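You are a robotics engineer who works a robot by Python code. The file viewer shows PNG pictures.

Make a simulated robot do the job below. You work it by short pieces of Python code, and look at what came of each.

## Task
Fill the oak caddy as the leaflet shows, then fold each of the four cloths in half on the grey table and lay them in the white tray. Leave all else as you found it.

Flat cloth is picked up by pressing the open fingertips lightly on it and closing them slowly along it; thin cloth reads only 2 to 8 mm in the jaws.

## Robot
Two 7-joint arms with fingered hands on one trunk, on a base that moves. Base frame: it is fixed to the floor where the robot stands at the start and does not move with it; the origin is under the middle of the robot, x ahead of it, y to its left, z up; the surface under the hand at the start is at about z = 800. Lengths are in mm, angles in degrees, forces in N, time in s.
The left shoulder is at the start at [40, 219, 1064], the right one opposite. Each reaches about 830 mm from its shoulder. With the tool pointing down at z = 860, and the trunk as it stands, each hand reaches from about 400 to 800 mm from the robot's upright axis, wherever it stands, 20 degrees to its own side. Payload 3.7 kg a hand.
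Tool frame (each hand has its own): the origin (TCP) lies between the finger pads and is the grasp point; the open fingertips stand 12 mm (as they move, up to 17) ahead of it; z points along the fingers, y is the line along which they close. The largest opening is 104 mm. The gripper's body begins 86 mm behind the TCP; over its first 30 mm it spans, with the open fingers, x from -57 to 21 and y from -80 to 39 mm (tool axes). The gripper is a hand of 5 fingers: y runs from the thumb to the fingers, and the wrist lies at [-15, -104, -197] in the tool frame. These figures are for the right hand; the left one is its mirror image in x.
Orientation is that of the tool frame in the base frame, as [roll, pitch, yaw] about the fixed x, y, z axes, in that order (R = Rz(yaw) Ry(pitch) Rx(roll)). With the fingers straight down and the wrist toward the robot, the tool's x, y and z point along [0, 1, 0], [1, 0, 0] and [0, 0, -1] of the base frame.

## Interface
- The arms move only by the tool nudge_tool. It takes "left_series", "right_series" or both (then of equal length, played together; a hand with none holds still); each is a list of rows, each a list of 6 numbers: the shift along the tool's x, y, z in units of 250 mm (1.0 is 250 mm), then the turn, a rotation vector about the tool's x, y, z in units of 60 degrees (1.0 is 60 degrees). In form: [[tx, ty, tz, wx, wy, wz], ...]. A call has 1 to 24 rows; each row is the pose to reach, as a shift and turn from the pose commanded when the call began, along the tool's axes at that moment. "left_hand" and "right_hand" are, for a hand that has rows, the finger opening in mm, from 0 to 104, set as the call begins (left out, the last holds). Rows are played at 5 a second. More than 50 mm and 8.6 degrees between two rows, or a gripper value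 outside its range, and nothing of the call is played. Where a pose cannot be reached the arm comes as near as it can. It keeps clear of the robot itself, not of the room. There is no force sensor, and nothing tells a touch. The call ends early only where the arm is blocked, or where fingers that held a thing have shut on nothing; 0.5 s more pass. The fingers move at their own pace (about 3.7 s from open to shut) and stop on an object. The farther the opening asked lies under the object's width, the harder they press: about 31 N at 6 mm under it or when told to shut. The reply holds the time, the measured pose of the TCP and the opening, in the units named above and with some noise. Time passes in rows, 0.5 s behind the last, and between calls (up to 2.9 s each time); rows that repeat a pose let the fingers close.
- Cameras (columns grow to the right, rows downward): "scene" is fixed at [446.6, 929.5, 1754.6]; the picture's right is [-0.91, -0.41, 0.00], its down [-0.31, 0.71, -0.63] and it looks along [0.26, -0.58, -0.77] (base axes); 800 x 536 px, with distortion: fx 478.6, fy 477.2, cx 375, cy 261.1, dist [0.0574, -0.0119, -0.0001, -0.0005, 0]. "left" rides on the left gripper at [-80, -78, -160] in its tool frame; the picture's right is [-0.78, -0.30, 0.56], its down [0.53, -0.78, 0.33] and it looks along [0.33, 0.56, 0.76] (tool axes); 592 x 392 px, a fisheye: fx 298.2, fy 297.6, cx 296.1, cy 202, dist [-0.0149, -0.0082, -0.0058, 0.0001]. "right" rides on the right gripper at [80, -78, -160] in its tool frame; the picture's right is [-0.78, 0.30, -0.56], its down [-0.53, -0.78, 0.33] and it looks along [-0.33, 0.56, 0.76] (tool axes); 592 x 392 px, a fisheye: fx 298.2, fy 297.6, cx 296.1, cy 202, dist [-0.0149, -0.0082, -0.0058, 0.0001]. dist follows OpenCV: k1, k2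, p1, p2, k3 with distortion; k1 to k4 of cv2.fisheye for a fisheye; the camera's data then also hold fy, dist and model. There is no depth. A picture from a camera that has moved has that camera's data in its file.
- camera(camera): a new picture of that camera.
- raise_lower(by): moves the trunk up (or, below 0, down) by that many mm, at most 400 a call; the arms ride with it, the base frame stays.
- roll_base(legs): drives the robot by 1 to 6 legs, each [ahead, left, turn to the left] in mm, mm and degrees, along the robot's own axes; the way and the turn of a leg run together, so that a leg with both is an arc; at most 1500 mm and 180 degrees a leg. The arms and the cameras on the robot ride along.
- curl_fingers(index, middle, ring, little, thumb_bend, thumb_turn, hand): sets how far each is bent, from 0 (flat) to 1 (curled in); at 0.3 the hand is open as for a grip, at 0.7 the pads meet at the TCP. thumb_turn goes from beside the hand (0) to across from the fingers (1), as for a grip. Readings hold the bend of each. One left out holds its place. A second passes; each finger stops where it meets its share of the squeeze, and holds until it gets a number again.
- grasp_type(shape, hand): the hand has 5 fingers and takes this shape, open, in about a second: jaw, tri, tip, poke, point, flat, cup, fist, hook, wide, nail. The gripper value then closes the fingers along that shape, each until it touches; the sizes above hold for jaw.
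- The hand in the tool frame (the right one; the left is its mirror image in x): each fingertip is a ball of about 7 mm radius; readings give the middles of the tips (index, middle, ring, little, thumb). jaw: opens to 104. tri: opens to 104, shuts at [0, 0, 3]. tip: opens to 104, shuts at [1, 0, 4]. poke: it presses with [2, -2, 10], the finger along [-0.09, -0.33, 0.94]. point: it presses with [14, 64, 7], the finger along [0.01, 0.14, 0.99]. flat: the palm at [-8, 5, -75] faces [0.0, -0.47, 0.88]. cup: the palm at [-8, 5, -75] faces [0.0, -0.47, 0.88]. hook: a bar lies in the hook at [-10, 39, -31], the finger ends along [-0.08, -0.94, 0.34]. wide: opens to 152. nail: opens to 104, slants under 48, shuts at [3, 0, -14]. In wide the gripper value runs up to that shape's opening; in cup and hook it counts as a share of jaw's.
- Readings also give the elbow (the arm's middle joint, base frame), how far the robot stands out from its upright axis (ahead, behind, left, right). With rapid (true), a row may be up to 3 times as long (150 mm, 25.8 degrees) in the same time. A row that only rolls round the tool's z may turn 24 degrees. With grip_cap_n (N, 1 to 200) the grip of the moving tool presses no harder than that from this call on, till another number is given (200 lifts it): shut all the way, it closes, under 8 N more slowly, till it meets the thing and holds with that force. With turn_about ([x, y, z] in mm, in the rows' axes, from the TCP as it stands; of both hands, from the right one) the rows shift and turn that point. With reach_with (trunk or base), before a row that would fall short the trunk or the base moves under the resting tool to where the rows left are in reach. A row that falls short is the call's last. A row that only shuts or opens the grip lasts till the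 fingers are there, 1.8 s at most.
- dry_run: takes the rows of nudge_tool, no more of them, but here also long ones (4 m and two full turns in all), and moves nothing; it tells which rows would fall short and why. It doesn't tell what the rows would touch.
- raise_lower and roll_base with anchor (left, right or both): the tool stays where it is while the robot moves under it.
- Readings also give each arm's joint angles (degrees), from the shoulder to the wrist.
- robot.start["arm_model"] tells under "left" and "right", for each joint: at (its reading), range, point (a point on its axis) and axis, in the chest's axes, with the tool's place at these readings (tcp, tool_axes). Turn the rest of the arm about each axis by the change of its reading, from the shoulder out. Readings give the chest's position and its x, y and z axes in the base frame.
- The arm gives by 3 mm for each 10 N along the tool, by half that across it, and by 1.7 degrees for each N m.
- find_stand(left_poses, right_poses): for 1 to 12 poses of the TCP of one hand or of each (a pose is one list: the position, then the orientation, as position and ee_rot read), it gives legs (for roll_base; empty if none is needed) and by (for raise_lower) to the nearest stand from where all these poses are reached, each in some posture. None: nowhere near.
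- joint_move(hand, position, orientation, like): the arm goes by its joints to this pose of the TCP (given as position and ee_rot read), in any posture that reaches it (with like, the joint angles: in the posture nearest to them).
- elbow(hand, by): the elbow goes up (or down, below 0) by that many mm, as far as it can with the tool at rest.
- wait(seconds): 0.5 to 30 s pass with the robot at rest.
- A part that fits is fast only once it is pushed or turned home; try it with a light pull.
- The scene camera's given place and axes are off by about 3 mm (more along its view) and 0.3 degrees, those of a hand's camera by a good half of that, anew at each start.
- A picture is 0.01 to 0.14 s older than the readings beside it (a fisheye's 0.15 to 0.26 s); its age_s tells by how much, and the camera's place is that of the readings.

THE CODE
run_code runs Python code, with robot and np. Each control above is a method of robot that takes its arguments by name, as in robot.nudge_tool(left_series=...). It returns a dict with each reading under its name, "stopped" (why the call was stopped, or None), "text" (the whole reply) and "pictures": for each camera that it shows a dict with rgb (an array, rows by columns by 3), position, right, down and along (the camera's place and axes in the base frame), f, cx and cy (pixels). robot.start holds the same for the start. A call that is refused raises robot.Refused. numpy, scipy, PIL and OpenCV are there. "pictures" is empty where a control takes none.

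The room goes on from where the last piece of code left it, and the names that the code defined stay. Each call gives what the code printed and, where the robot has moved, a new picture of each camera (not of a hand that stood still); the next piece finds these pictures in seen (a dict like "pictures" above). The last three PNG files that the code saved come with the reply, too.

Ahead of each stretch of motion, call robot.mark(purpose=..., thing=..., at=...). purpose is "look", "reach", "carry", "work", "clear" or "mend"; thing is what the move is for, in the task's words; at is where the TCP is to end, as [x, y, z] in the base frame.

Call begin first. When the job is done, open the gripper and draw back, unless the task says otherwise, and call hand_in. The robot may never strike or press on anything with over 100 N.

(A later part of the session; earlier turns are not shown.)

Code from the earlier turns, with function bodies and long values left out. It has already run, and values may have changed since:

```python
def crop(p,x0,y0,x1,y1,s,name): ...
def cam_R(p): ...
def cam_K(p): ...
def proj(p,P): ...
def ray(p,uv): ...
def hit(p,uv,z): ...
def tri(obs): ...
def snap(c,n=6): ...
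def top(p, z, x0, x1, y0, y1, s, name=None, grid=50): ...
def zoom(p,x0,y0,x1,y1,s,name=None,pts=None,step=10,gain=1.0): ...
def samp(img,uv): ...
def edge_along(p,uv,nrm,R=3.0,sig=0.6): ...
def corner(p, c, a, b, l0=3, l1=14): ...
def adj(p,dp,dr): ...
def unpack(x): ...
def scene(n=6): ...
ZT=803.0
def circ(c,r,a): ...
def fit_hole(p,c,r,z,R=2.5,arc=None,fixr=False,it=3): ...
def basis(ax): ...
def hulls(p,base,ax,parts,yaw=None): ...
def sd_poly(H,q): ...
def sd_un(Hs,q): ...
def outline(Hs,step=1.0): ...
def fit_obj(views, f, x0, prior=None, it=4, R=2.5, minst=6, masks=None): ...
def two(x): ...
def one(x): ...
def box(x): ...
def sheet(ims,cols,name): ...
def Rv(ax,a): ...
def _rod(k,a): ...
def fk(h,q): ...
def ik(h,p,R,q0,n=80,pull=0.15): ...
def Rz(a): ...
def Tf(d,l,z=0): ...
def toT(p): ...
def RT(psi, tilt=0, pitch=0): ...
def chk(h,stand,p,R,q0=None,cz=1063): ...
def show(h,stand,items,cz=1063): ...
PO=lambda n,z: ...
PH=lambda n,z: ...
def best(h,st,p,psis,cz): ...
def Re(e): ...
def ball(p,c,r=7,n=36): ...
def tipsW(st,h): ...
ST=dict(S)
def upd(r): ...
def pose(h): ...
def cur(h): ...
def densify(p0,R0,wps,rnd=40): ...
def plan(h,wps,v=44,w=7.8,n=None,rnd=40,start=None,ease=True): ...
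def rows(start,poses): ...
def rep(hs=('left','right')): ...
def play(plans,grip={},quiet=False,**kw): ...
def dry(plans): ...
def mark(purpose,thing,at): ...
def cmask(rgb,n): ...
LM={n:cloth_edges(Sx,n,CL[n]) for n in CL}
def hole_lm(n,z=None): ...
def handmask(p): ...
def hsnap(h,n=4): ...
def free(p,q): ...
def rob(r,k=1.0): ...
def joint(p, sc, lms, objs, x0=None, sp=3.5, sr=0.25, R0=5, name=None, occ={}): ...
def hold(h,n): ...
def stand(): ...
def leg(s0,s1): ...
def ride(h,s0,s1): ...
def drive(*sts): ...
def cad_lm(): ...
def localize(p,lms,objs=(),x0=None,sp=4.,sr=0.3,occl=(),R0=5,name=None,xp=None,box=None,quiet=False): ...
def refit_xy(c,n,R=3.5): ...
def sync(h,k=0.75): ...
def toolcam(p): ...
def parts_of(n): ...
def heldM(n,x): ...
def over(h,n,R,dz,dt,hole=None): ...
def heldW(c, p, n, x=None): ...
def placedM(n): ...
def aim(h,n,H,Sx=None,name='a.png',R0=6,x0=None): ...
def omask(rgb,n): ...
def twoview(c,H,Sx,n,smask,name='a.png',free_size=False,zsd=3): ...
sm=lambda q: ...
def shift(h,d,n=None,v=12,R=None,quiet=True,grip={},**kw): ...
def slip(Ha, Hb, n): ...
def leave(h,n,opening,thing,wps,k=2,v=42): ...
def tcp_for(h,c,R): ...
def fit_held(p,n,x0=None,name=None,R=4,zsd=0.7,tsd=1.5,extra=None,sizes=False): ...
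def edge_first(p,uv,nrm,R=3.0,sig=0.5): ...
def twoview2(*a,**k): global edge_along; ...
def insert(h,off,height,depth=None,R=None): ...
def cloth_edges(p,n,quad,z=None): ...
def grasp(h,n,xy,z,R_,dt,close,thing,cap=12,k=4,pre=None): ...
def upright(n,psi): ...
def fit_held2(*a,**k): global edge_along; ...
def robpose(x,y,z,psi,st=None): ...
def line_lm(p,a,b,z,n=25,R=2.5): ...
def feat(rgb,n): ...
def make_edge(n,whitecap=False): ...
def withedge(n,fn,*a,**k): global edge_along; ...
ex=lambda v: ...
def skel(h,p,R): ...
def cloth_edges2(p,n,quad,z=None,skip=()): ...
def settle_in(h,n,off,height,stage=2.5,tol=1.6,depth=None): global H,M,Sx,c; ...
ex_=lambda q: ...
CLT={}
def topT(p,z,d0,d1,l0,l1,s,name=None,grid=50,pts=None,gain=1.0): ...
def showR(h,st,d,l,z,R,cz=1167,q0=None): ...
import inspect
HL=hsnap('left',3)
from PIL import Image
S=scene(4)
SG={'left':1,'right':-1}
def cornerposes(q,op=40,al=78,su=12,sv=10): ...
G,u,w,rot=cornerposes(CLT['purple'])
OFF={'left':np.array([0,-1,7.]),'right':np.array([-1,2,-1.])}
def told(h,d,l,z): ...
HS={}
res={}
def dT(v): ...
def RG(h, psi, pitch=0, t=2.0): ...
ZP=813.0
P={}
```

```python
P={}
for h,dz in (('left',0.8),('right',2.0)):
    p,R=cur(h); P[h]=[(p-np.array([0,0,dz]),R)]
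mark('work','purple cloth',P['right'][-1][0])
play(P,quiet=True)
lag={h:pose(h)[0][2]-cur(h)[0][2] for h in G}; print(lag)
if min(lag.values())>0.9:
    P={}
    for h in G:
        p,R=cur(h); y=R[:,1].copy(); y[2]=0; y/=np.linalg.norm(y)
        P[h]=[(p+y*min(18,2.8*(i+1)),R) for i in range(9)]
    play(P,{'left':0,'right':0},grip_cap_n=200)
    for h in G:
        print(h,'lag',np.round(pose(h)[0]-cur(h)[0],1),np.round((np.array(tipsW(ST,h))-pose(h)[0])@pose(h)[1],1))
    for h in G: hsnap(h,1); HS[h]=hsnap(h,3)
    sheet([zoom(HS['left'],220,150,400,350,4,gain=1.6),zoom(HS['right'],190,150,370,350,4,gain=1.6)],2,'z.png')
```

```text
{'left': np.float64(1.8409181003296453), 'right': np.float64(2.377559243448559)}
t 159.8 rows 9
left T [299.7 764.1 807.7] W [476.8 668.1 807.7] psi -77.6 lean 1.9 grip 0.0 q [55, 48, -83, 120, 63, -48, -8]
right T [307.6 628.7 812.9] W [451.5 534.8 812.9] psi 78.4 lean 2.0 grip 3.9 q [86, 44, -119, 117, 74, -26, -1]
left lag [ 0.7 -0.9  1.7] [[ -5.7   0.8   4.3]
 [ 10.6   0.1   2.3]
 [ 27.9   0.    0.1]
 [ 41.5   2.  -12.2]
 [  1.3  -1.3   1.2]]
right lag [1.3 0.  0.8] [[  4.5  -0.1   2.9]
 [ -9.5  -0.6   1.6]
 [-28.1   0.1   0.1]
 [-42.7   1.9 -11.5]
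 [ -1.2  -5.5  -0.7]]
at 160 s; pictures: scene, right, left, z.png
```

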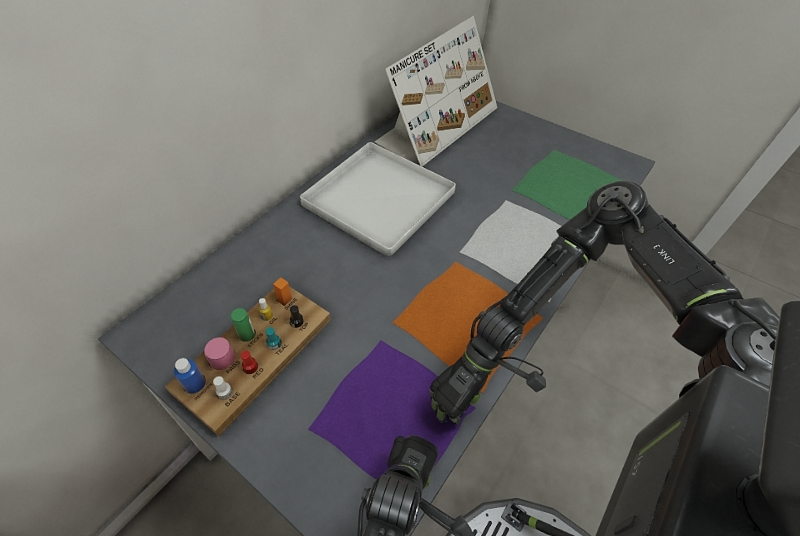

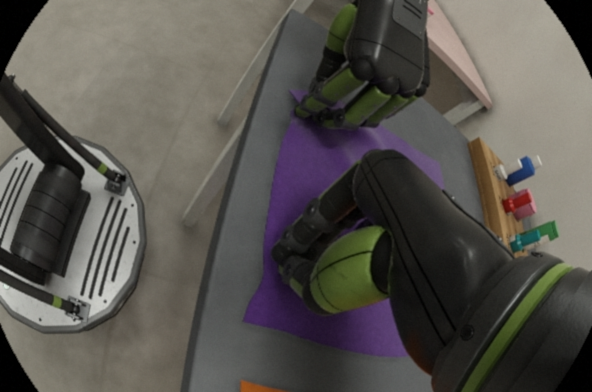

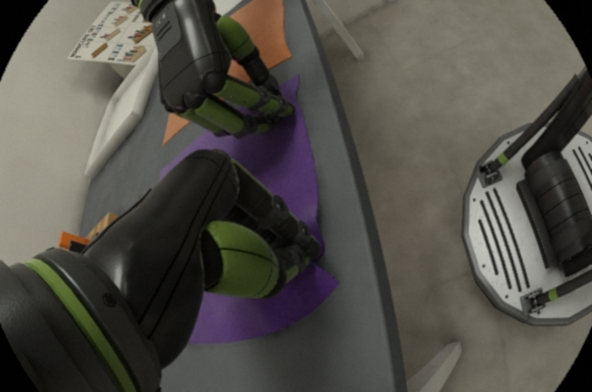

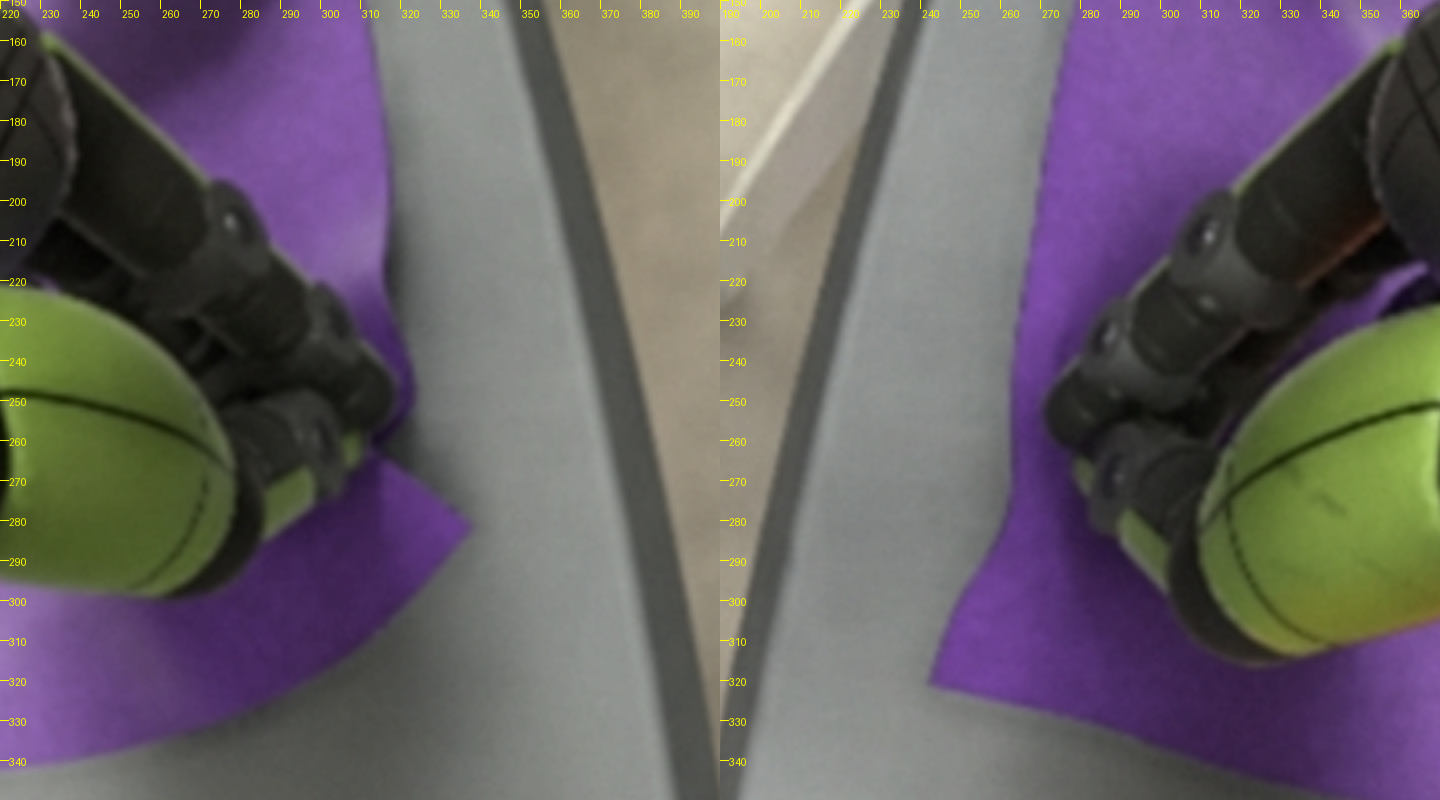

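```python
P={}
U=Tf(*u,0)-Tf(0,0,0)
for h in G:
    p,R=cur(h); P[h]=[(p+U*a+np.array([0,0,b]),R) for a,b in ((0.5,7),(3,16),(8,27))]
mark('work','purple cloth',P['right'][-1][0])
play(P)
def look(name='z.png',box=((180,100,420,360),(170,100,410,360)),s=3):
    for h in ('left','right'): hsnap(h,1); HS[h]=hsnap(h,3)
    sheet([zoom(HS['left'],*box[0],s,gain=1.6,step=20),zoom(HS['right'],*box[1],s,gain=1.6,step=20)],2,name)
look()
S=scene(4); zoom(S,290,320,520,536,4,'s.png',gain=1.6,step=20)
```

```text
STOPPED stopped in row 3 (right hand): the held thing left the tool; the commanded pose is now the measured one
clock: 161.5
left_position: [483.2, 666.4, 833.0]
left_ee_rot: [-180.0, -1.8, -1.6]
left_grip_width: 0.0
left_shape: jaw
left_bend: [0.7, 0.72, 0.72, 0.72, 0.71, 1.0]
left_fingertips: [[-4.9, 2.9, 3.8], [11.4, 0.5, 4.1], [27.9, 0.0, 0.1], [41.5, 2.0, -12.2], [1.8, 0.1, 1.2]]
left_joint angles: [57.5, 47.8, -81.3, 121.2, 66.2, -50.8, -7.7]
left_elbow: [453.1, 1061.0, 1053.0]
right_position: [457.4, 533.3, 838.6]
right_ee_rot: [180.0, -2.1, 154.3]
right_grip_width: 0.0
right_shape: jaw
right_bend: [0.69, 0.71, 0.71, 0.71, 0.7, 1.0]
right_fingertips: [[5.2, 5.2, 5.8], [-11.6, 2.9, 4.0], [-27.8, 3.3, 1.2], [-43.1, 4.6, -11.8], [-1.0, -2.9, 2.3]]
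right_joint angles: [90.7, 44.6, -119.1, 118.3, 80.3, -27.8, -3.4]
right_elbow: [295.0, 204.0, 1166.0]
left joints allow a turn about the tool's z of: [190.0, -90.0]
right joints allow a turn about the tool's z of: [0.0, 0.0]
trunk travel left (down, up): [-409.0, 62.0]
robot x, y, heading: [122.0, 685.2, -13.5]
stands out: [420.0, 340.0, 510.0, 500.0]
chest position: [126.0, 685.2, 1172.0]
chest axes: [[0.973, -0.231, -0.002], [0.231, 0.973, -0.0001], [0.0019, -0.0004, 1.0]]
stopped in row 3 (right hand): the held thing left the tool; the commanded pose is now the measured one
left T [306.3 764.  833. ] W [483.2 666.4 833. ] psi -77.5 lean 1.8 grip 0.0 q [58, 48, -81, 121, 66, -51, -8]
right T [313.7 628.7 838.6] W [457.4 533.3 838.6] psi 78.4 lean 2.1 grip 0.0 q [91, 45, -119, 118, 80, -28, -3]
Traceback (most recent call last):
  File "code94", line 6, in <module>
    play(P)
    ~~~~^^^
  File "code16", line 62, in play
    print('STOPPED',r['stopped']); print(r['text']); CMD.clear(); rep(plans); raise RuntimeError('stopped')
                                                                              ^^^^^^^^^^^^^^^^^^^^^^^^^^^^^
RuntimeError: stopped
at 162 s; pictures: scene, right, left
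```

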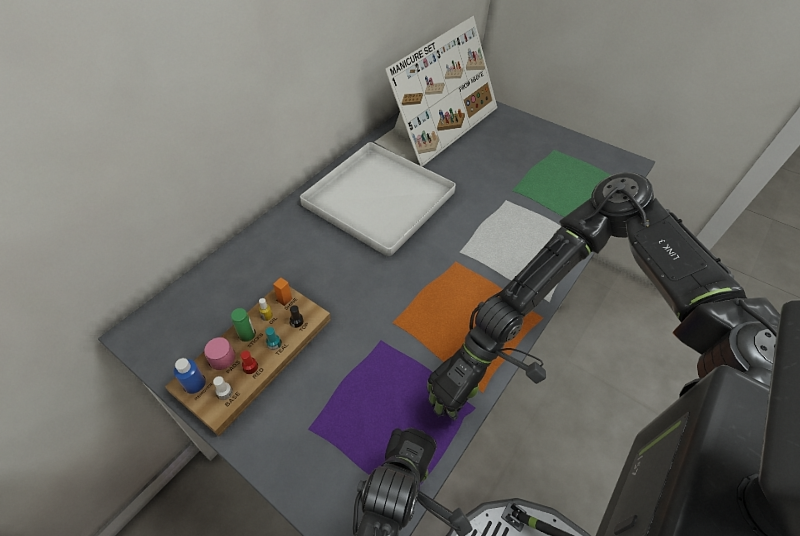

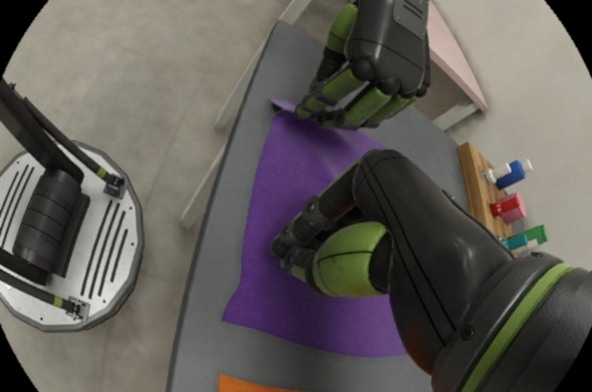

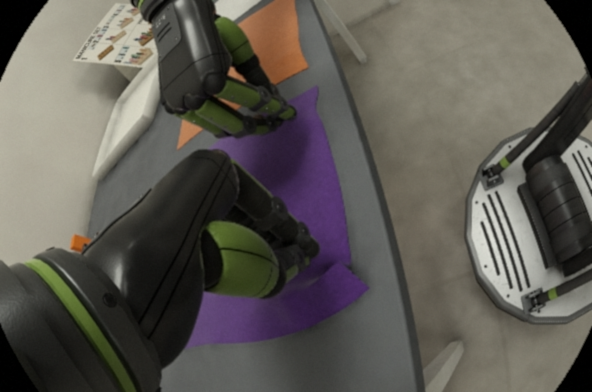

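```python
def look(name='z.png',box=((180,100,420,360),(170,100,410,360)),s=3):
    for h in ('left','right'): hsnap(h,1); HS[h]=hsnap(h,4)
    sheet([zoom(HS['left'],*box[0],s,gain=1.8,step=20),zoom(HS['right'],*box[1],s,gain=1.8,step=20)],2,name)
look()
sheet([zoom(HS['left'],270,220,390,340,6,gain=2.2,step=10),zoom(HS['right'],250,60,370,180,6,gain=2.2,step=10)],2,'z2.png')
S=scene(4); topT(S,ZT,230,600,520,880,2.5,'top.png',gain=1.8)
```

```text
at 162 s; pictures: z.png, z2.png, top.png
```

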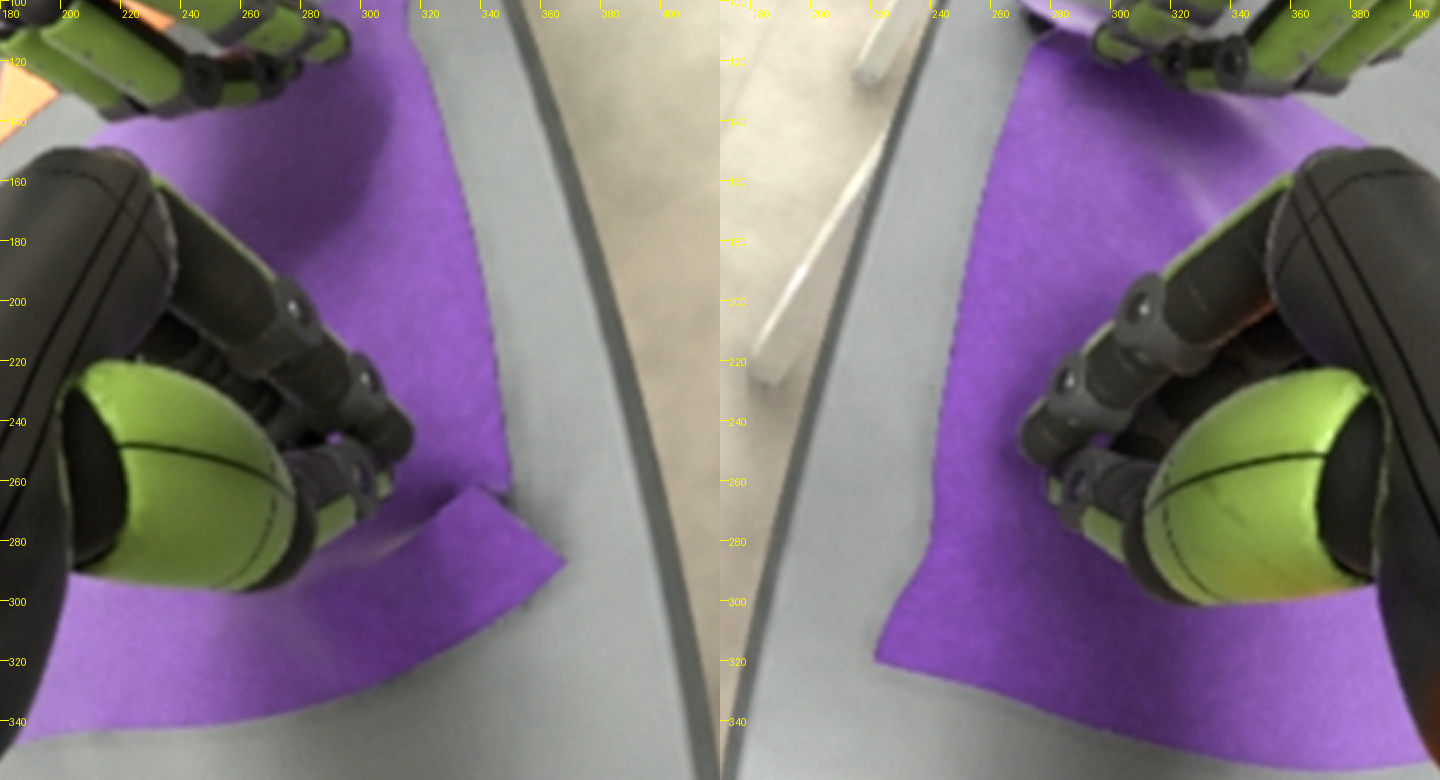

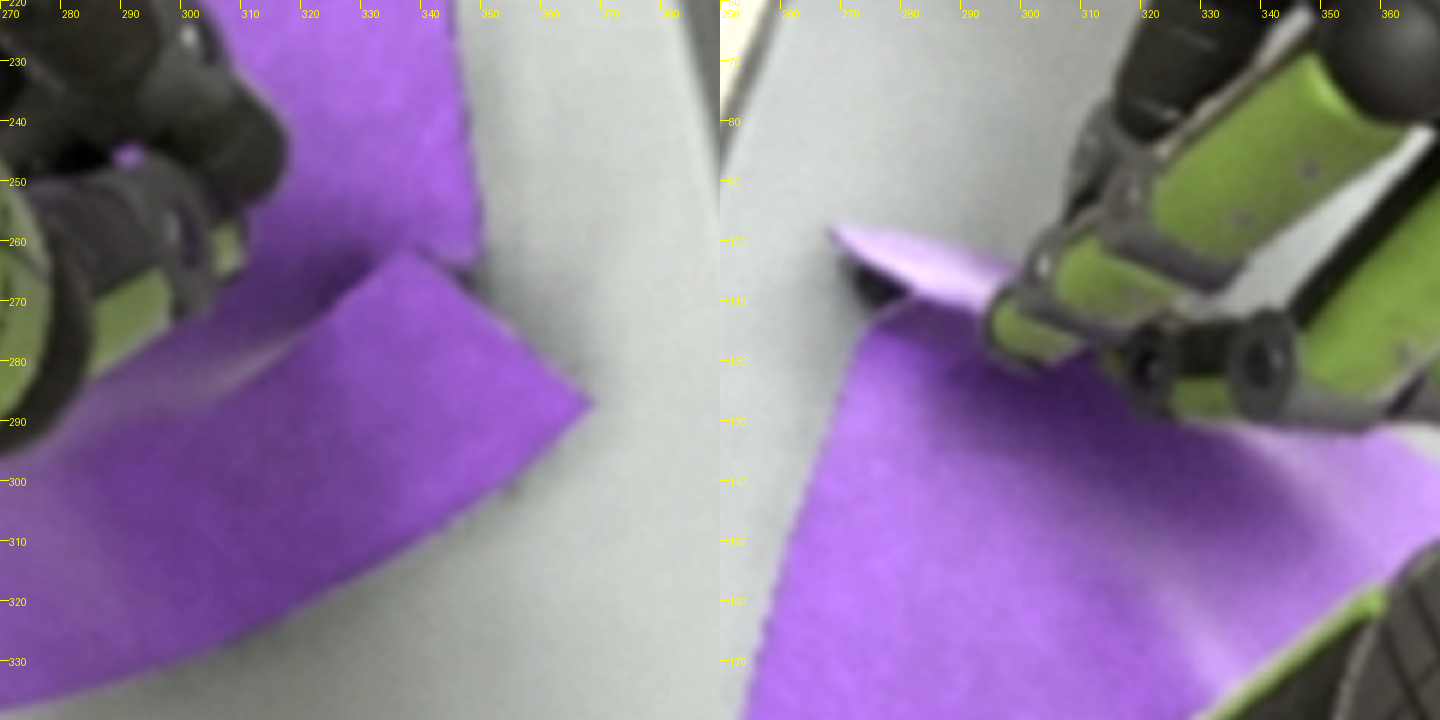

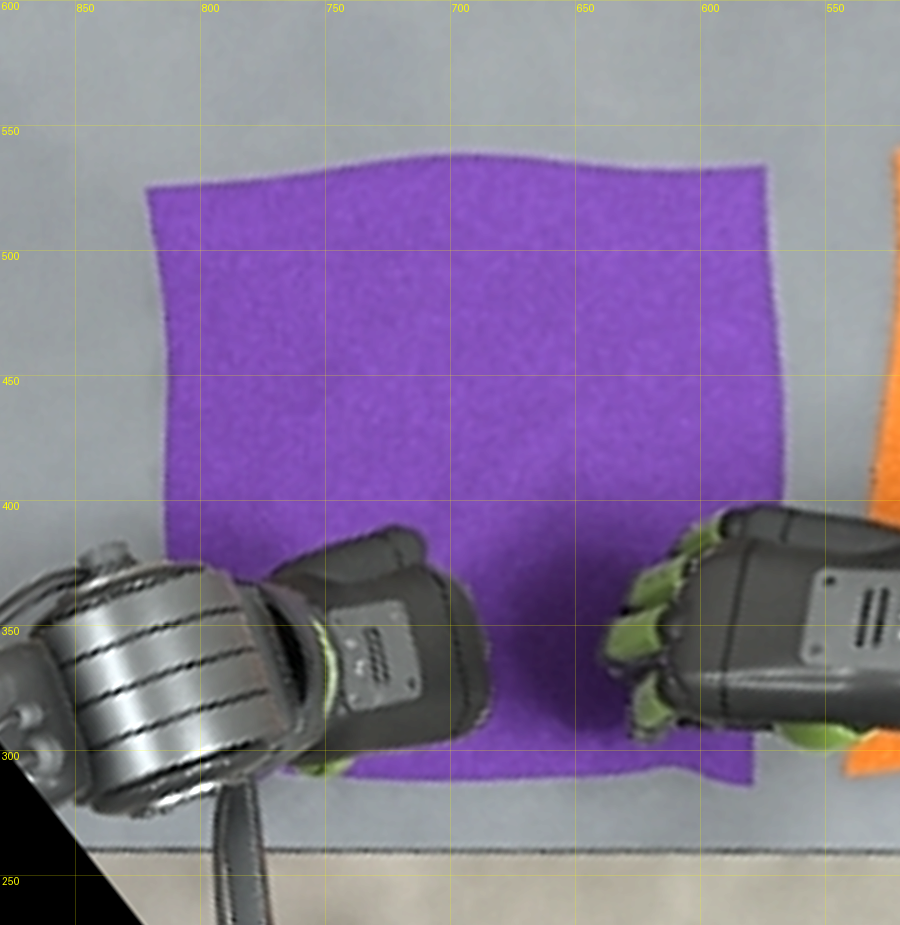

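```python
LC={}
for h in G:
    r=localize(HS[h],['orange'],x0=res[h][1],xp=res[h][1]) if False else None
def cam_adj(H,x):
    return adj(H,x[:3],x[3:])
for h in G:
    LC[h]=cam_adj(HS[h],res[h][1])
    print(h,np.round(LC[h]['position']-HS[h]['position'],1))
for nm,uv in (('corner',(369,287)),('base',(349.5,265)),('apex',(338,261))):
    print(nm,[np.round(toT(hit(LC['left'],uv,z)),1) for z in (804,815,825)])
for nm,uv in (('Lcorner',(268,98)),('Lbase',(275,114)),('Lup',(283,109)),('corner',(221.5,320)),('kink',(240,282))):
    print(nm,[np.round(toT(hit(LC['right'],uv,z)),1) for z in (804,815,825)])
ims=[topT(LC['left'],804,260,420,700,850,4,None,grid=25,gain=2),topT(LC['right'],804,260,420,550,700,4,None,grid=25,gain=2)]
sheet(ims,2,'top.png')
```

```text
left [2.2 0.4 5.9]
right [-2.8 -0.9 -1. ]
corner [array([280.7, 789.1, 804. ]), array([276.5, 791. , 815. ]), array([272.8, 792.7, 825. ])]
base [array([292.1, 769.6, 804. ]), array([287.3, 772.6, 815. ]), array([282.9, 775.4, 825. ])]
apex [array([300.6, 764.1, 804. ]), array([295.3, 767.4, 815. ]), array([290.5, 770.4, 825. ])]
Lcorner [array([280.2, 787.5, 804. ]), array([277. , 775.1, 815. ]), array([274.1, 763.7, 825. ])]
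Lbase [array([291.6, 771.2, 804. ]), array([287.7, 759.7, 815. ]), array([284.2, 749.2, 825. ])]
Lup [array([298.5, 783.1, 804. ]), array([294.3, 770.9, 815. ]), array([290.4, 759.8, 825. ])]
corner [array([285.1, 579.2, 804. ]), array([281.6, 578.4, 815. ]), array([278.5, 577.7, 825. ])]
kink [array([293.2, 608.7, 804. ]), array([289.3, 606.3, 815. ]), array([285.7, 604.1, 825. ])]
at 162 s; pictures: top.png
```

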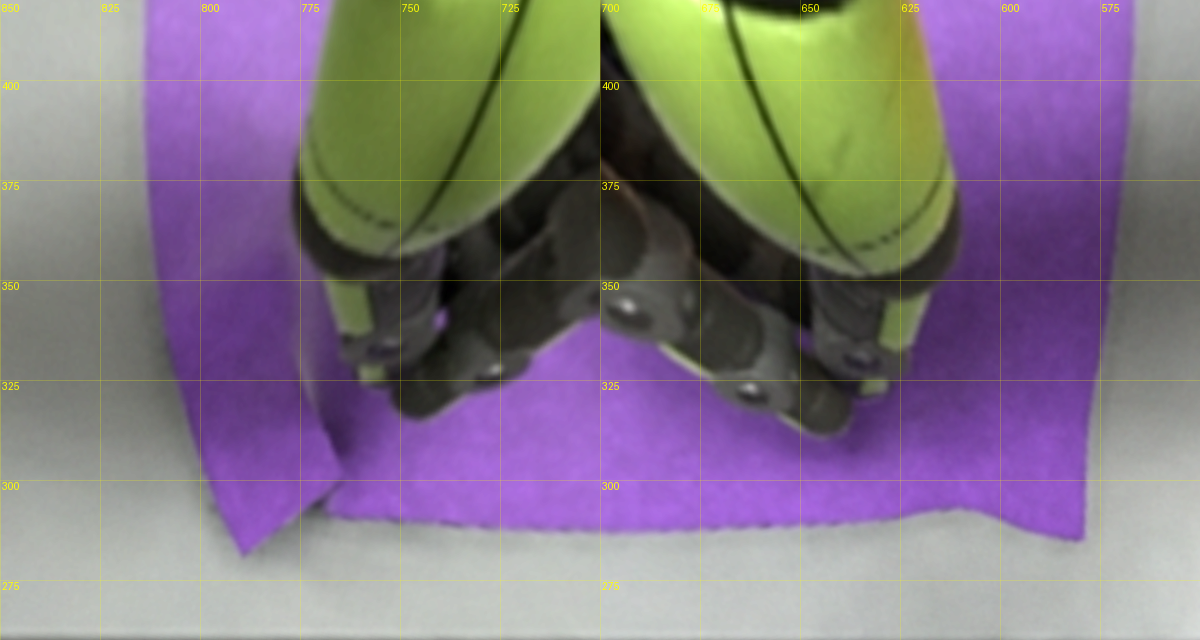

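```python
import cv2
from scipy import ndimage as ndi
from PIL import ImageDraw
def chroma(rgb):
    f=rgb.astype(float); return (f[...,0]+f[...,2])/2-f[...,1]
def trace(H,p0,p1,half=8,step=1.0):
    C=chroma(H['rgb']); p0=np.array(p0,float);p1=np.array(p1,float)
    L=np.linalg.norm(p1-p0); t=(p1-p0)/L; n=np.array([-t[1],t[0]]); out=[]
    for s in np.arange(0,L,step):
        ks=np.arange(-half,half,0.1); q=p0+t*s+ks[:,None]*n
        v=ndi.map_coordinates(C,[q[:,1],q[:,0]],order=3)
        g=np.abs(ndi.gaussian_filter1d(v,6,order=1)); k=g.argmax(); sl=slice(max(k-20,0),k+21)
        kk=(ks[sl]*g[sl]).sum()/g[sl].sum(); out.append(p0+t*s+kk*n)
    return np.array(out)
H4={h:hsnap(h,12) for h in G}
E1=np.vstack([trace(H4['left'],(366,291),(320,320)),trace(H4['left'],(320,320),(260,340)),trace(H4['left'],(260,340),(200,345))])
E2=np.vstack([trace(H4['right'],(223,316),(240,282)),trace(H4['right'],(240,282),(245,210)),trace(H4['right'],(245,210),(273,120))])
im=Image.new('RGB',(1200,700),'white'); D=ImageDraw.Draw(im)
for k,(h,E) in enumerate((('left',E1),('right',E2))):
    Q=np.array([toT(hit(LC[h],e,804))[:2] for e in E])
    s=np.r_[0,np.cumsum(np.linalg.norm(np.diff(ndi.gaussian_filter1d(Q,1.5,axis=0,mode='nearest'),axis=0),axis=1))]
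    dq=ndi.gaussian_filter1d(Q,1.5,axis=0,order=1,mode='nearest'); a=np.degrees(np.unwrap(np.arctan2(dq[:,1],dq[:,0])))
    a-=np.median(a)
    D.line([(20+5*x,175+350*k-5*y) for x,y in zip(s,a)],fill='blue')
    for x in range(0,230,10): D.line([(20+5*x,350*k+10),(20+5*x,350*k+340)],fill=(225,225,225)); D.text((20+5*x,350*k+330),str(x),fill='black')
    print(h,Q[0],Q[-1])
im.save('z.png')
```

```text
left [283.6 790.8] [469.6 813.6]
right [285.1 582.3] [290. 762.]
at 162 s; pictures: z.png
```

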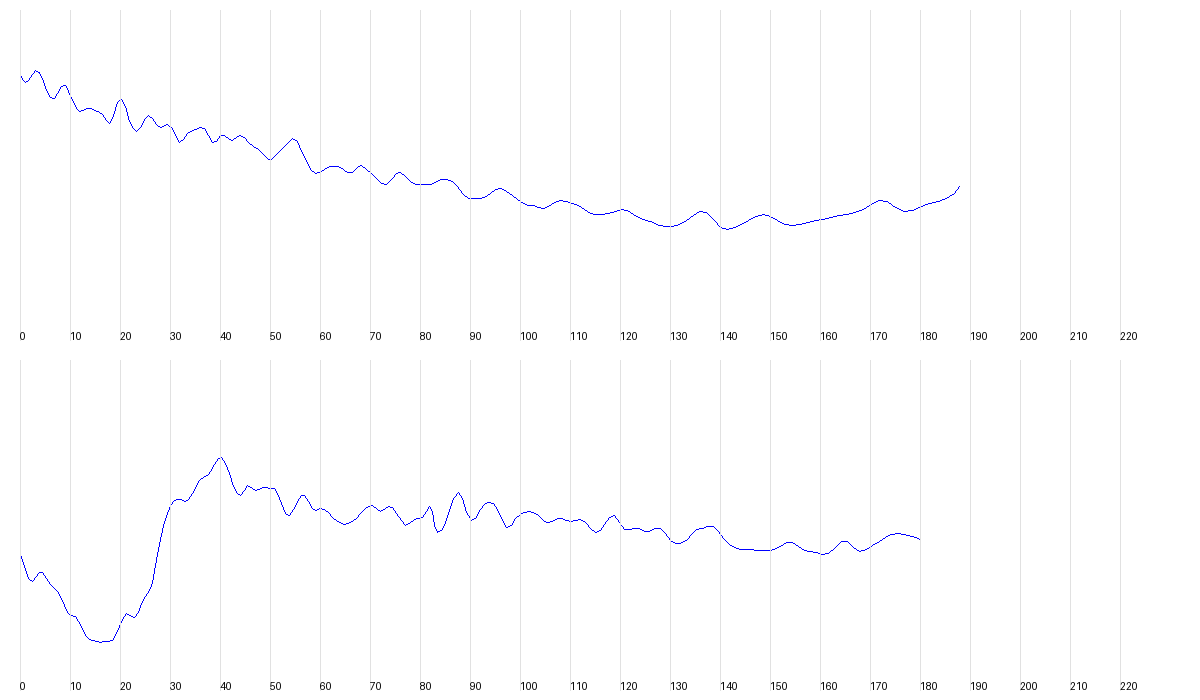

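```python
def tri2(h1,uv1,h2,uv2):
    o=[];d=[]
    for h,uv in ((h1,uv1),(h2,uv2)):
        a=hit(LC[h],uv,800);b=hit(LC[h],uv,700); o.append(a); d.append((b-a)/np.linalg.norm(b-a))
    A=sum(np.eye(3)-np.outer(x,x) for x in d); B=sum((np.eye(3)-np.outer(x,x))@y for x,y in zip(d,o)); p=np.linalg.solve(A,B)
    return np.round(toT(p),1), np.round(np.linalg.norm(np.cross(p-o[0],d[0])),1)
print(tri2('left',(338,261),'right',(298,104)),tri2('left',(338,261),'right',(284,109)))
print({h:np.round(toT(LC[h]['position'])) for h in G})
for h in G: LC[h]['rgb']=H4[h]['rgb']
sheet([topT(LC['left'],803,220,320,450,950,2.8,None,grid=10,gain=1.6),topT(LC['right'],803,220,320,450,950,2.8,None,grid=10,gain=1.6)],1,'top.png')
sheet([zoom(H4['left'],300,0,460,392,3,gain=1.5,step=20),zoom(H4['right'],150,0,310,392,3,gain=1.5,step=20)],2,'z.png')
zoom(HL,300,60,592,392,3,'z2.png',gain=1.5,step=20)
```

```text
(array([296.3, 770.3, 827.1]), np.float64(6.1)) (array([294. , 768.3, 817.9]), np.float64(0.1))
{'left': array([208., 822., 996.]), 'right': array([ 223.,  565., 1000.])}
at 162 s; pictures: top.png, z.png, z2.png
```

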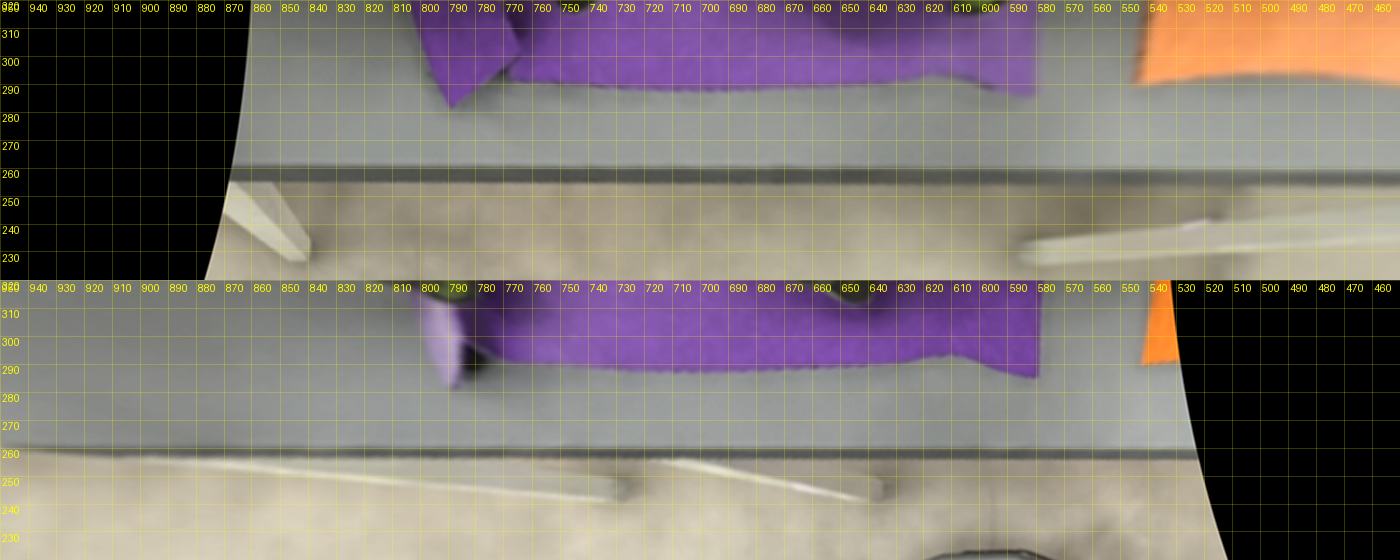

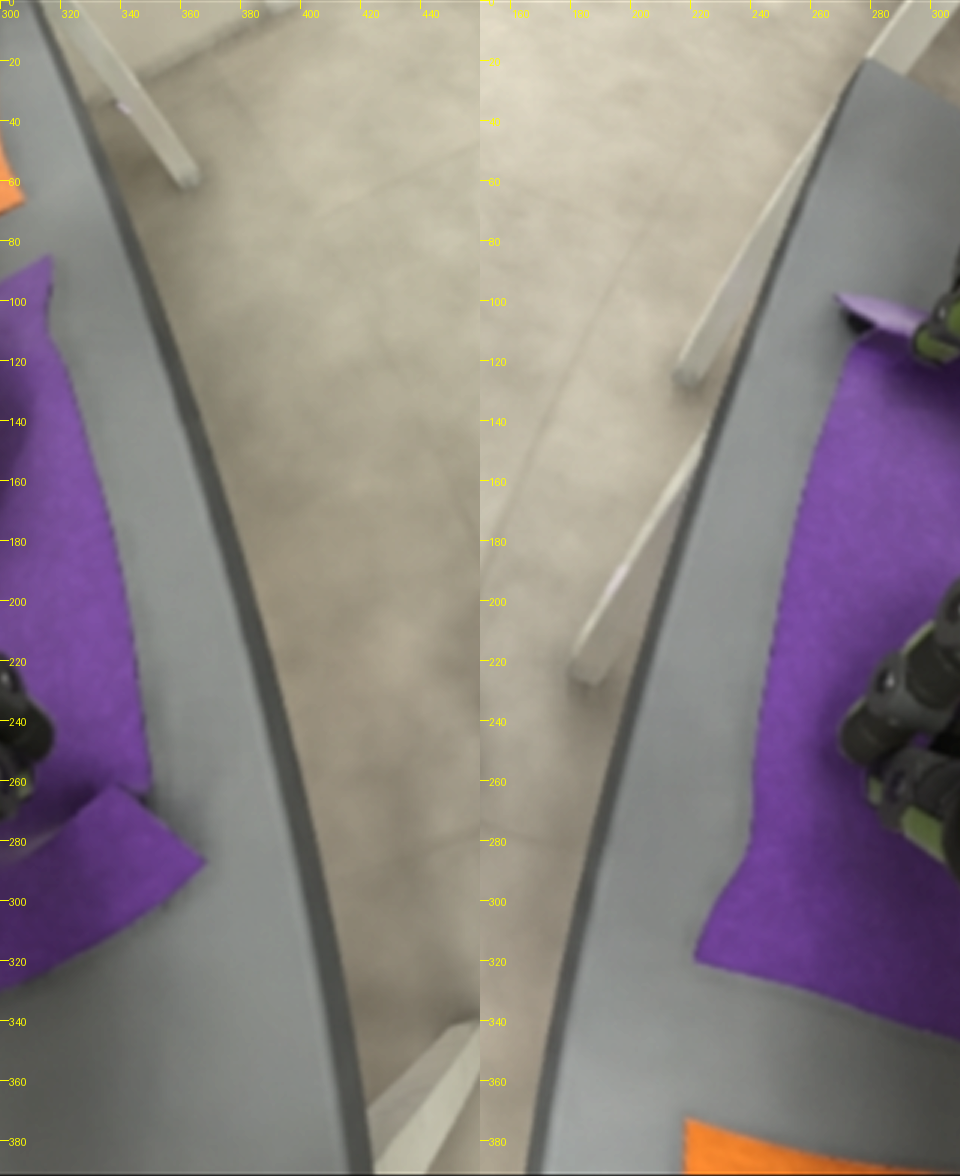

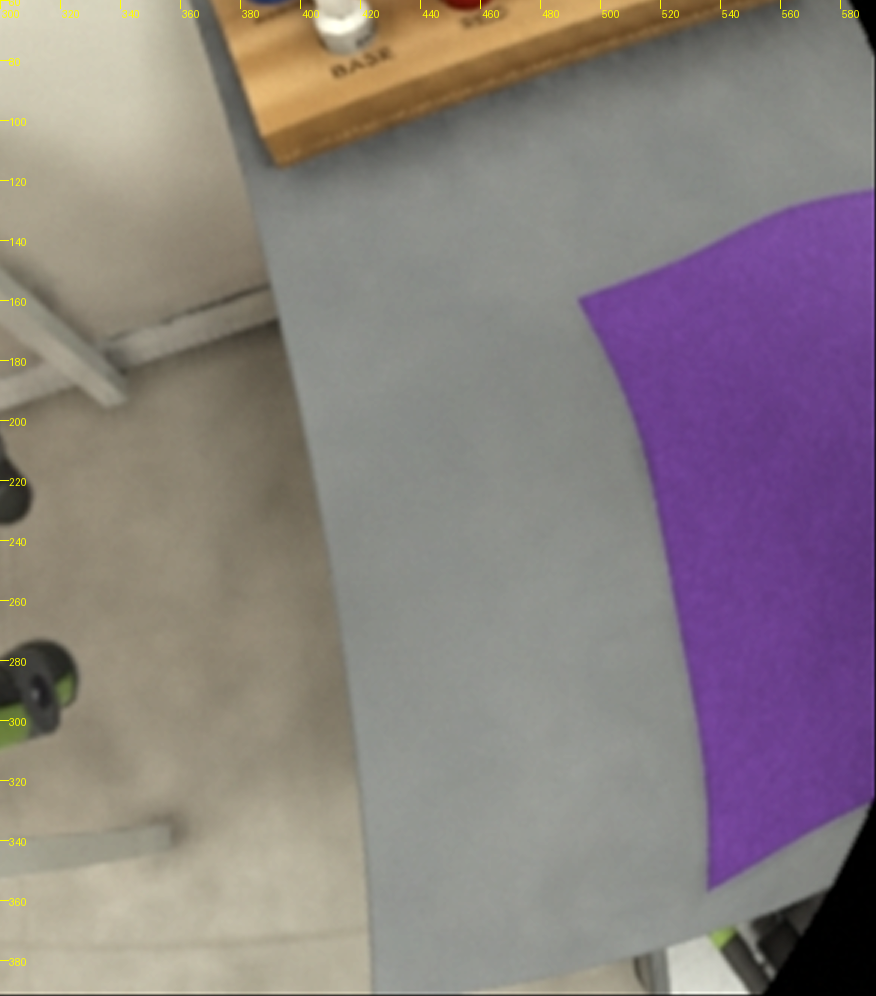

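```python
from scipy.spatial.transform import Rotation as Rot
Lax=Tf(0,1,0)-Tf(0,0,0); Dax=Tf(1,0,0)-Tf(0,0,0); Zax=np.array([0,0,1.])
def RE(h,theta=0,beta=30,phi=60,rot=0):
    R=RT(-SG[h]*beta,0,-phi)
    R=Rot.from_rotvec(Lax*np.radians(theta)).as_matrix()@R
    return Rot.from_rotvec(Zax*np.radians(rot)).as_matrix()@R
B=np.array([Dax,Lax,Zax])
print(np.round(B@RE('right'),2)); print(np.round(B@RE('right',90),2))
for d0 in (-150,-200,-250):
    print('stand',d0)
    for h in ('left','right'):
        for (d,z,th) in ((285,785,0),(250,808,0),(205,850,15),(230,930,45),(290,920,70),(395,832,90),(395,832,105)):
            print(d,z,th,end=' '); showR(h,(d0,696,0),d,696+SG[h]*105,z,RE(h,th))
```

```text
[[-0.5  0.4  0.8]
 [ 0.9  0.2  0.4]
 [ 0.   0.9 -0.5]]
[[-0.   0.9 -0.5]
 [ 0.9  0.2  0.4]
 [ 0.5 -0.4 -0.8]]
stand -150
285 785 0  l (435,105) err 0 0 mg 29 [  22.   48.  -80.   98. -100.  -49.  142.] elb [ 128.  440. -209.] wr [ 249.  230. -374.] cam [241. 125. 797.]
250 808 0  l (400,105) err 0 0 mg 35 [ 21.  52. -83. 108. -97. -52. 136.] elb [ 117.  457. -193.] wr [ 214.  230. -351.] cam [206. 125. 820.]
205 850 15  l (355,105) err 0 0 mg 13 [ 20.  62. -81. 130. -70. -46. 117.] elb [  99.  490. -152.] wr [ 178.  230. -261.] cam [171. 125. 912.]
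230 930 45  l (380,105) err 0 0 mg 1 [ 46.  67. -69. 142.  20. -47.  79.] elb [146. 502. -93.] wr [ 254.  230. -100.] cam [ 252.  124. 1076.]
290 920 70  l (440,105) err 0 0 mg 26 [ 61.  55. -68. 117.  68. -55.  56.] elb [214. 468. -88.] wr [384. 230. -70.] cam [ 385.  124. 1106.]
395 832 90  l (545,105) err 0 0 mg 48 [ 62.  30. -68.  65.  89. -66.  27.] elb [ 293.  363. -124.] wr [ 553.  230. -149.] cam [ 557.  125. 1026.]
395 832 105  l (545,105) err 0 0 mg 34 [ 67.  20. -69.  42.  97. -80.  20.] elb [ 322.  308. -111.] wr [ 601.  230. -158.] cam [ 607.  125. 1016.]
285 785 0  r (435,-105) err 0 0 mg 30 [ 33.  48. -96.  98. -93. -57. 141.] elb [ 162. -442. -191.] wr [ 249. -229. -374.] cam [ 241. -124.  797.]
250 808 0  r (400,-105) err 0 0 mg 35 [ 32.  52. -97. 108. -92. -59. 135.] elb [ 147. -458. -180.] wr [ 214. -229. -351.] cam [ 206. -124.  820.]
205 850 15  r (355,-105) err 0 0 mg 13 [ 31.  62. -94. 130. -69. -51. 119.] elb [ 124. -492. -141.] wr [ 178. -229. -261.] cam [ 171. -124.  912.]
230 930 45  r (380,-105) err 0 0 mg 1 [ 61.  68. -85. 142.  16. -45.  87.] elb [ 161. -506.  -66.] wr [ 255. -229. -100.] cam [ 252. -125. 1076.]
290 920 70  r (440,-105) err 0 0 mg 26 [ 72.  56. -83. 117.  70. -49.  60.] elb [ 222. -474.  -55.] wr [ 384. -229.  -70.] cam [ 385. -125. 1106.]
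395 832 90  r (545,-105) err 0 0 mg 53 [ 67.  31. -77.  65.  96. -61.  27.] elb [ 299. -369. -105.] wr [ 553. -229. -149.] cam [ 557. -125. 1026.]
395 832 105  r (545,-105) err 0 0 mg 37 [ 69.  20. -75.  42. 103. -77.  20.] elb [ 325. -312. -102.] wr [ 601. -229. -158.] cam [ 607. -125. 1016.]
stand -200
285 785 0  l (485,105) err 0 0 mg 23 [  25.   44.  -75.   91. -103.  -43.  148.] elb [ 145.  424. -217.] wr [ 299.  230. -374.] cam [291. 125. 797.]
250 808 0  l (450,105) err 0 0 mg 31 [ 22.  49. -75. 101. -98. -44. 140.] elb [ 126.  444. -205.] wr [ 264.  230. -351.] cam [256. 125. 820.]
205 850 15  l (405,105) err 0 0 mg 19 [ 17.  58. -68. 124. -64. -36. 114.] elb [ 100.  478. -171.] wr [ 228.  230. -261.] cam [221. 125. 912.]
230 930 45  l (430,105) err 0 0 mg 11 [ 49.  62. -67. 132.  29. -44.  71.] elb [ 168.  490. -101.] wr [ 304.  230. -100.] cam [ 302.  125. 1076.]
290 920 70  l (490,105) err 0 0 mg 38 [ 63.  49. -67. 105.  73. -56.  48.] elb [238. 447. -93.] wr [434. 230. -70.] cam [ 435.  125. 1106.]
395 832 90  l (595,105) err 0 0 mg 39 [ 67.  19. -65.  42.  90. -69.  14.] elb [ 322.  306. -112.] wr [ 603.  230. -149.] cam [ 607.  125. 1026.]
395 832 105  l (595,105) err 20 1 mg 0 [ 75.   2. -65.   3.  95. -83.   1.] elb [347. 212. -75.] wr [ 630.  228. -154.] cam [ 657.  125. 1016.]
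285 785 0  r (485,-105) err 0 0 mg 25 [ 37.  44. -93.  91. -93. -53. 146.] elb [ 182. -428. -192.] wr [ 299. -229. -374.] cam [ 291. -124.  797.]
250 808 0  r (450,-105) err 0 0 mg 32 [ 35.  49. -94. 101. -90. -54. 139.] elb [ 166. -448. -181.] wr [ 264. -229. -351.] cam [ 256. -124.  820.]
205 850 15  r (405,-105) err 0 0 mg 19 [ 35.  60. -89. 124. -64. -45. 121.] elb [ 141. -484. -144.] wr [ 228. -229. -261.] cam [ 221. -124.  912.]
230 930 45  r (430,-105) err 0 0 mg 11 [ 64.  63. -84. 132.  24. -41.  81.] elb [ 184. -495.  -68.] wr [ 305. -229. -100.] cam [ 302. -124. 1076.]
290 920 70  r (490,-105) err 0 0 mg 38 [ 73.  51. -81. 105.  76. -49.  51.] elb [ 246. -454.  -58.] wr [ 434. -229.  -70.] cam [ 435. -124. 1106.]
395 832 90  r (595,-105) err 0 0 mg 39 [ 69.  20. -73.  42.  98. -66.  14.] elb [ 326. -312. -101.] wr [ 603. -229. -149.] cam [ 607. -124. 1026.]
395 832 105  r (595,-105) err 20 1 mg 0 [ 75.   2. -76.   3. 106. -83.   1.] elb [ 347. -213.  -77.] wr [ 630. -229. -154.] cam [ 657. -124. 1016.]
stand -250
285 785 0  l (535,105) err 0 0 mg 16 [  31.   40.  -77.   82. -104.  -41.  155.] elb [ 176.  406. -216.] wr [ 349.  230. -374.] cam [341. 125. 797.]
250 808 0  l (500,105) err 0 0 mg 24 [  24.   44.  -70.   94. -101.  -38.  147.] elb [ 144.  426. -215.] wr [ 314.  230. -351.] cam [306. 125. 820.]
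205 850 15  l (455,105) err 0 0 mg 26 [ 14.  51. -54. 117. -55. -25. 106.] elb [ 101.  456. -201.] wr [ 278.  230. -261.] cam [271. 125. 912.]
230 930 45  l (480,105) err 0 0 mg 21 [ 52.  57. -66. 122.  36. -41.  63.] elb [ 193.  474. -107.] wr [ 354.  230. -100.] cam [ 352.  125. 1076.]
290 920 70  l (540,105) err 0 0 mg 51 [ 65.  43. -66.  92.  77. -57.  40.] elb [263. 421. -96.] wr [484. 230. -70.] cam [ 485.  124. 1106.]
395 832 90  l (645,105) err 21 0 mg 0 [ 75.   2. -62.   3.  93. -71.  -7.] elb [348. 212. -71.] wr [ 631.  227. -148.] cam [ 657.  125. 1026.]
395 832 105  l (645,105) err 59 4 mg 18 [ 72.  10. -66.  21.  95. -80.  11.] elb [342. 255. -88.] wr [ 628.  227. -144.] cam [ 707.  125. 1016.]
285 785 0  r (535,-105) err 0 0 mg 18 [ 41.  40. -91.  82. -94. -49. 153.] elb [ 204. -410. -194.] wr [ 349. -229. -374.] cam [ 341. -124.  797.]
250 808 0  r (500,-105) err 0 0 mg 27 [ 39.  46. -91.  94. -90. -49. 144.] elb [ 186. -434. -184.] wr [ 314. -229. -351.] cam [ 306. -124.  820.]
205 850 15  r (455,-105) err 0 0 mg 26 [ 37.  56. -83. 117. -60. -38. 121.] elb [ 156. -473. -152.] wr [ 278. -229. -261.] cam [ 271. -124.  912.]
230 930 45  r (480,-105) err 0 0 mg 21 [ 67.  59. -84. 122.  32. -37.  75.] elb [ 207. -481.  -69.] wr [ 355. -229. -100.] cam [ 352. -124. 1076.]
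290 920 70  r (540,-105) err 0 0 mg 51 [ 74.  45. -80.  92.  82. -49.  42.] elb [ 270. -429.  -62.] wr [ 484. -229.  -70.] cam [ 485. -124. 1106.]
395 832 90  r (645,-105) err 23 0 mg 15 [ 73.   9. -74.  18. 103. -68.   2.] elb [ 343. -251.  -84.] wr [ 629. -227. -149.] cam [ 657. -124. 1026.]
395 832 105  r (645,-105) err 61 2 mg 2 [ 76.   3. -78.   5. 108. -81.   2.] elb [ 348. -216.  -74.] wr [ 632. -228. -147.] cam [ 707. -124. 1016.]
at 162 s; pictures: none, as the robot has not moved
```

```python
h='left'
R0=cur(h)[1]
R1=Rot.from_rotvec(Lax*np.radians(-10)).as_matrix()@RT(-78)
ti=R1@np.array([-4.9,2.9,3.8])
def tcp_for(d,l,z): return Tf(d-OFF[h][0],l-OFF[h][1],z)-ti
zc=804.2-1.6
pts=[(295,775,830),(291,786,822),(290,787,810),(290,787,zc),(290,787,zc),(290,794,zc),(290,802,zc),(290,810,zc),(290,816,zc),(290,817,zc+5),(290,817,zc+20),(290,815,zc+38)]
Rm=Rot.from_rotvec(Lax*np.radians(-5)).as_matrix()@RT(-78)
P={h:[(tcp_for(*p),Rm if i==0 else R1) for i,p in enumerate(pts)]}
mark('mend','purple cloth',P[h][-1][0])
play(P)
look()
S=scene(4); topT(S,ZT,230,600,520,880,2.5,'top.png',gain=1.8)
```

```text
t 165.0 rows 12
left T [290.6 817.7 845.1] W [481.1 722.3 845.1] psi -78.0 lean 10.0 grip 0.0 q [54, 62, -81, 131, 60, -44, -12]
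at 165 s; pictures: scene, left, z.png, top.png
```

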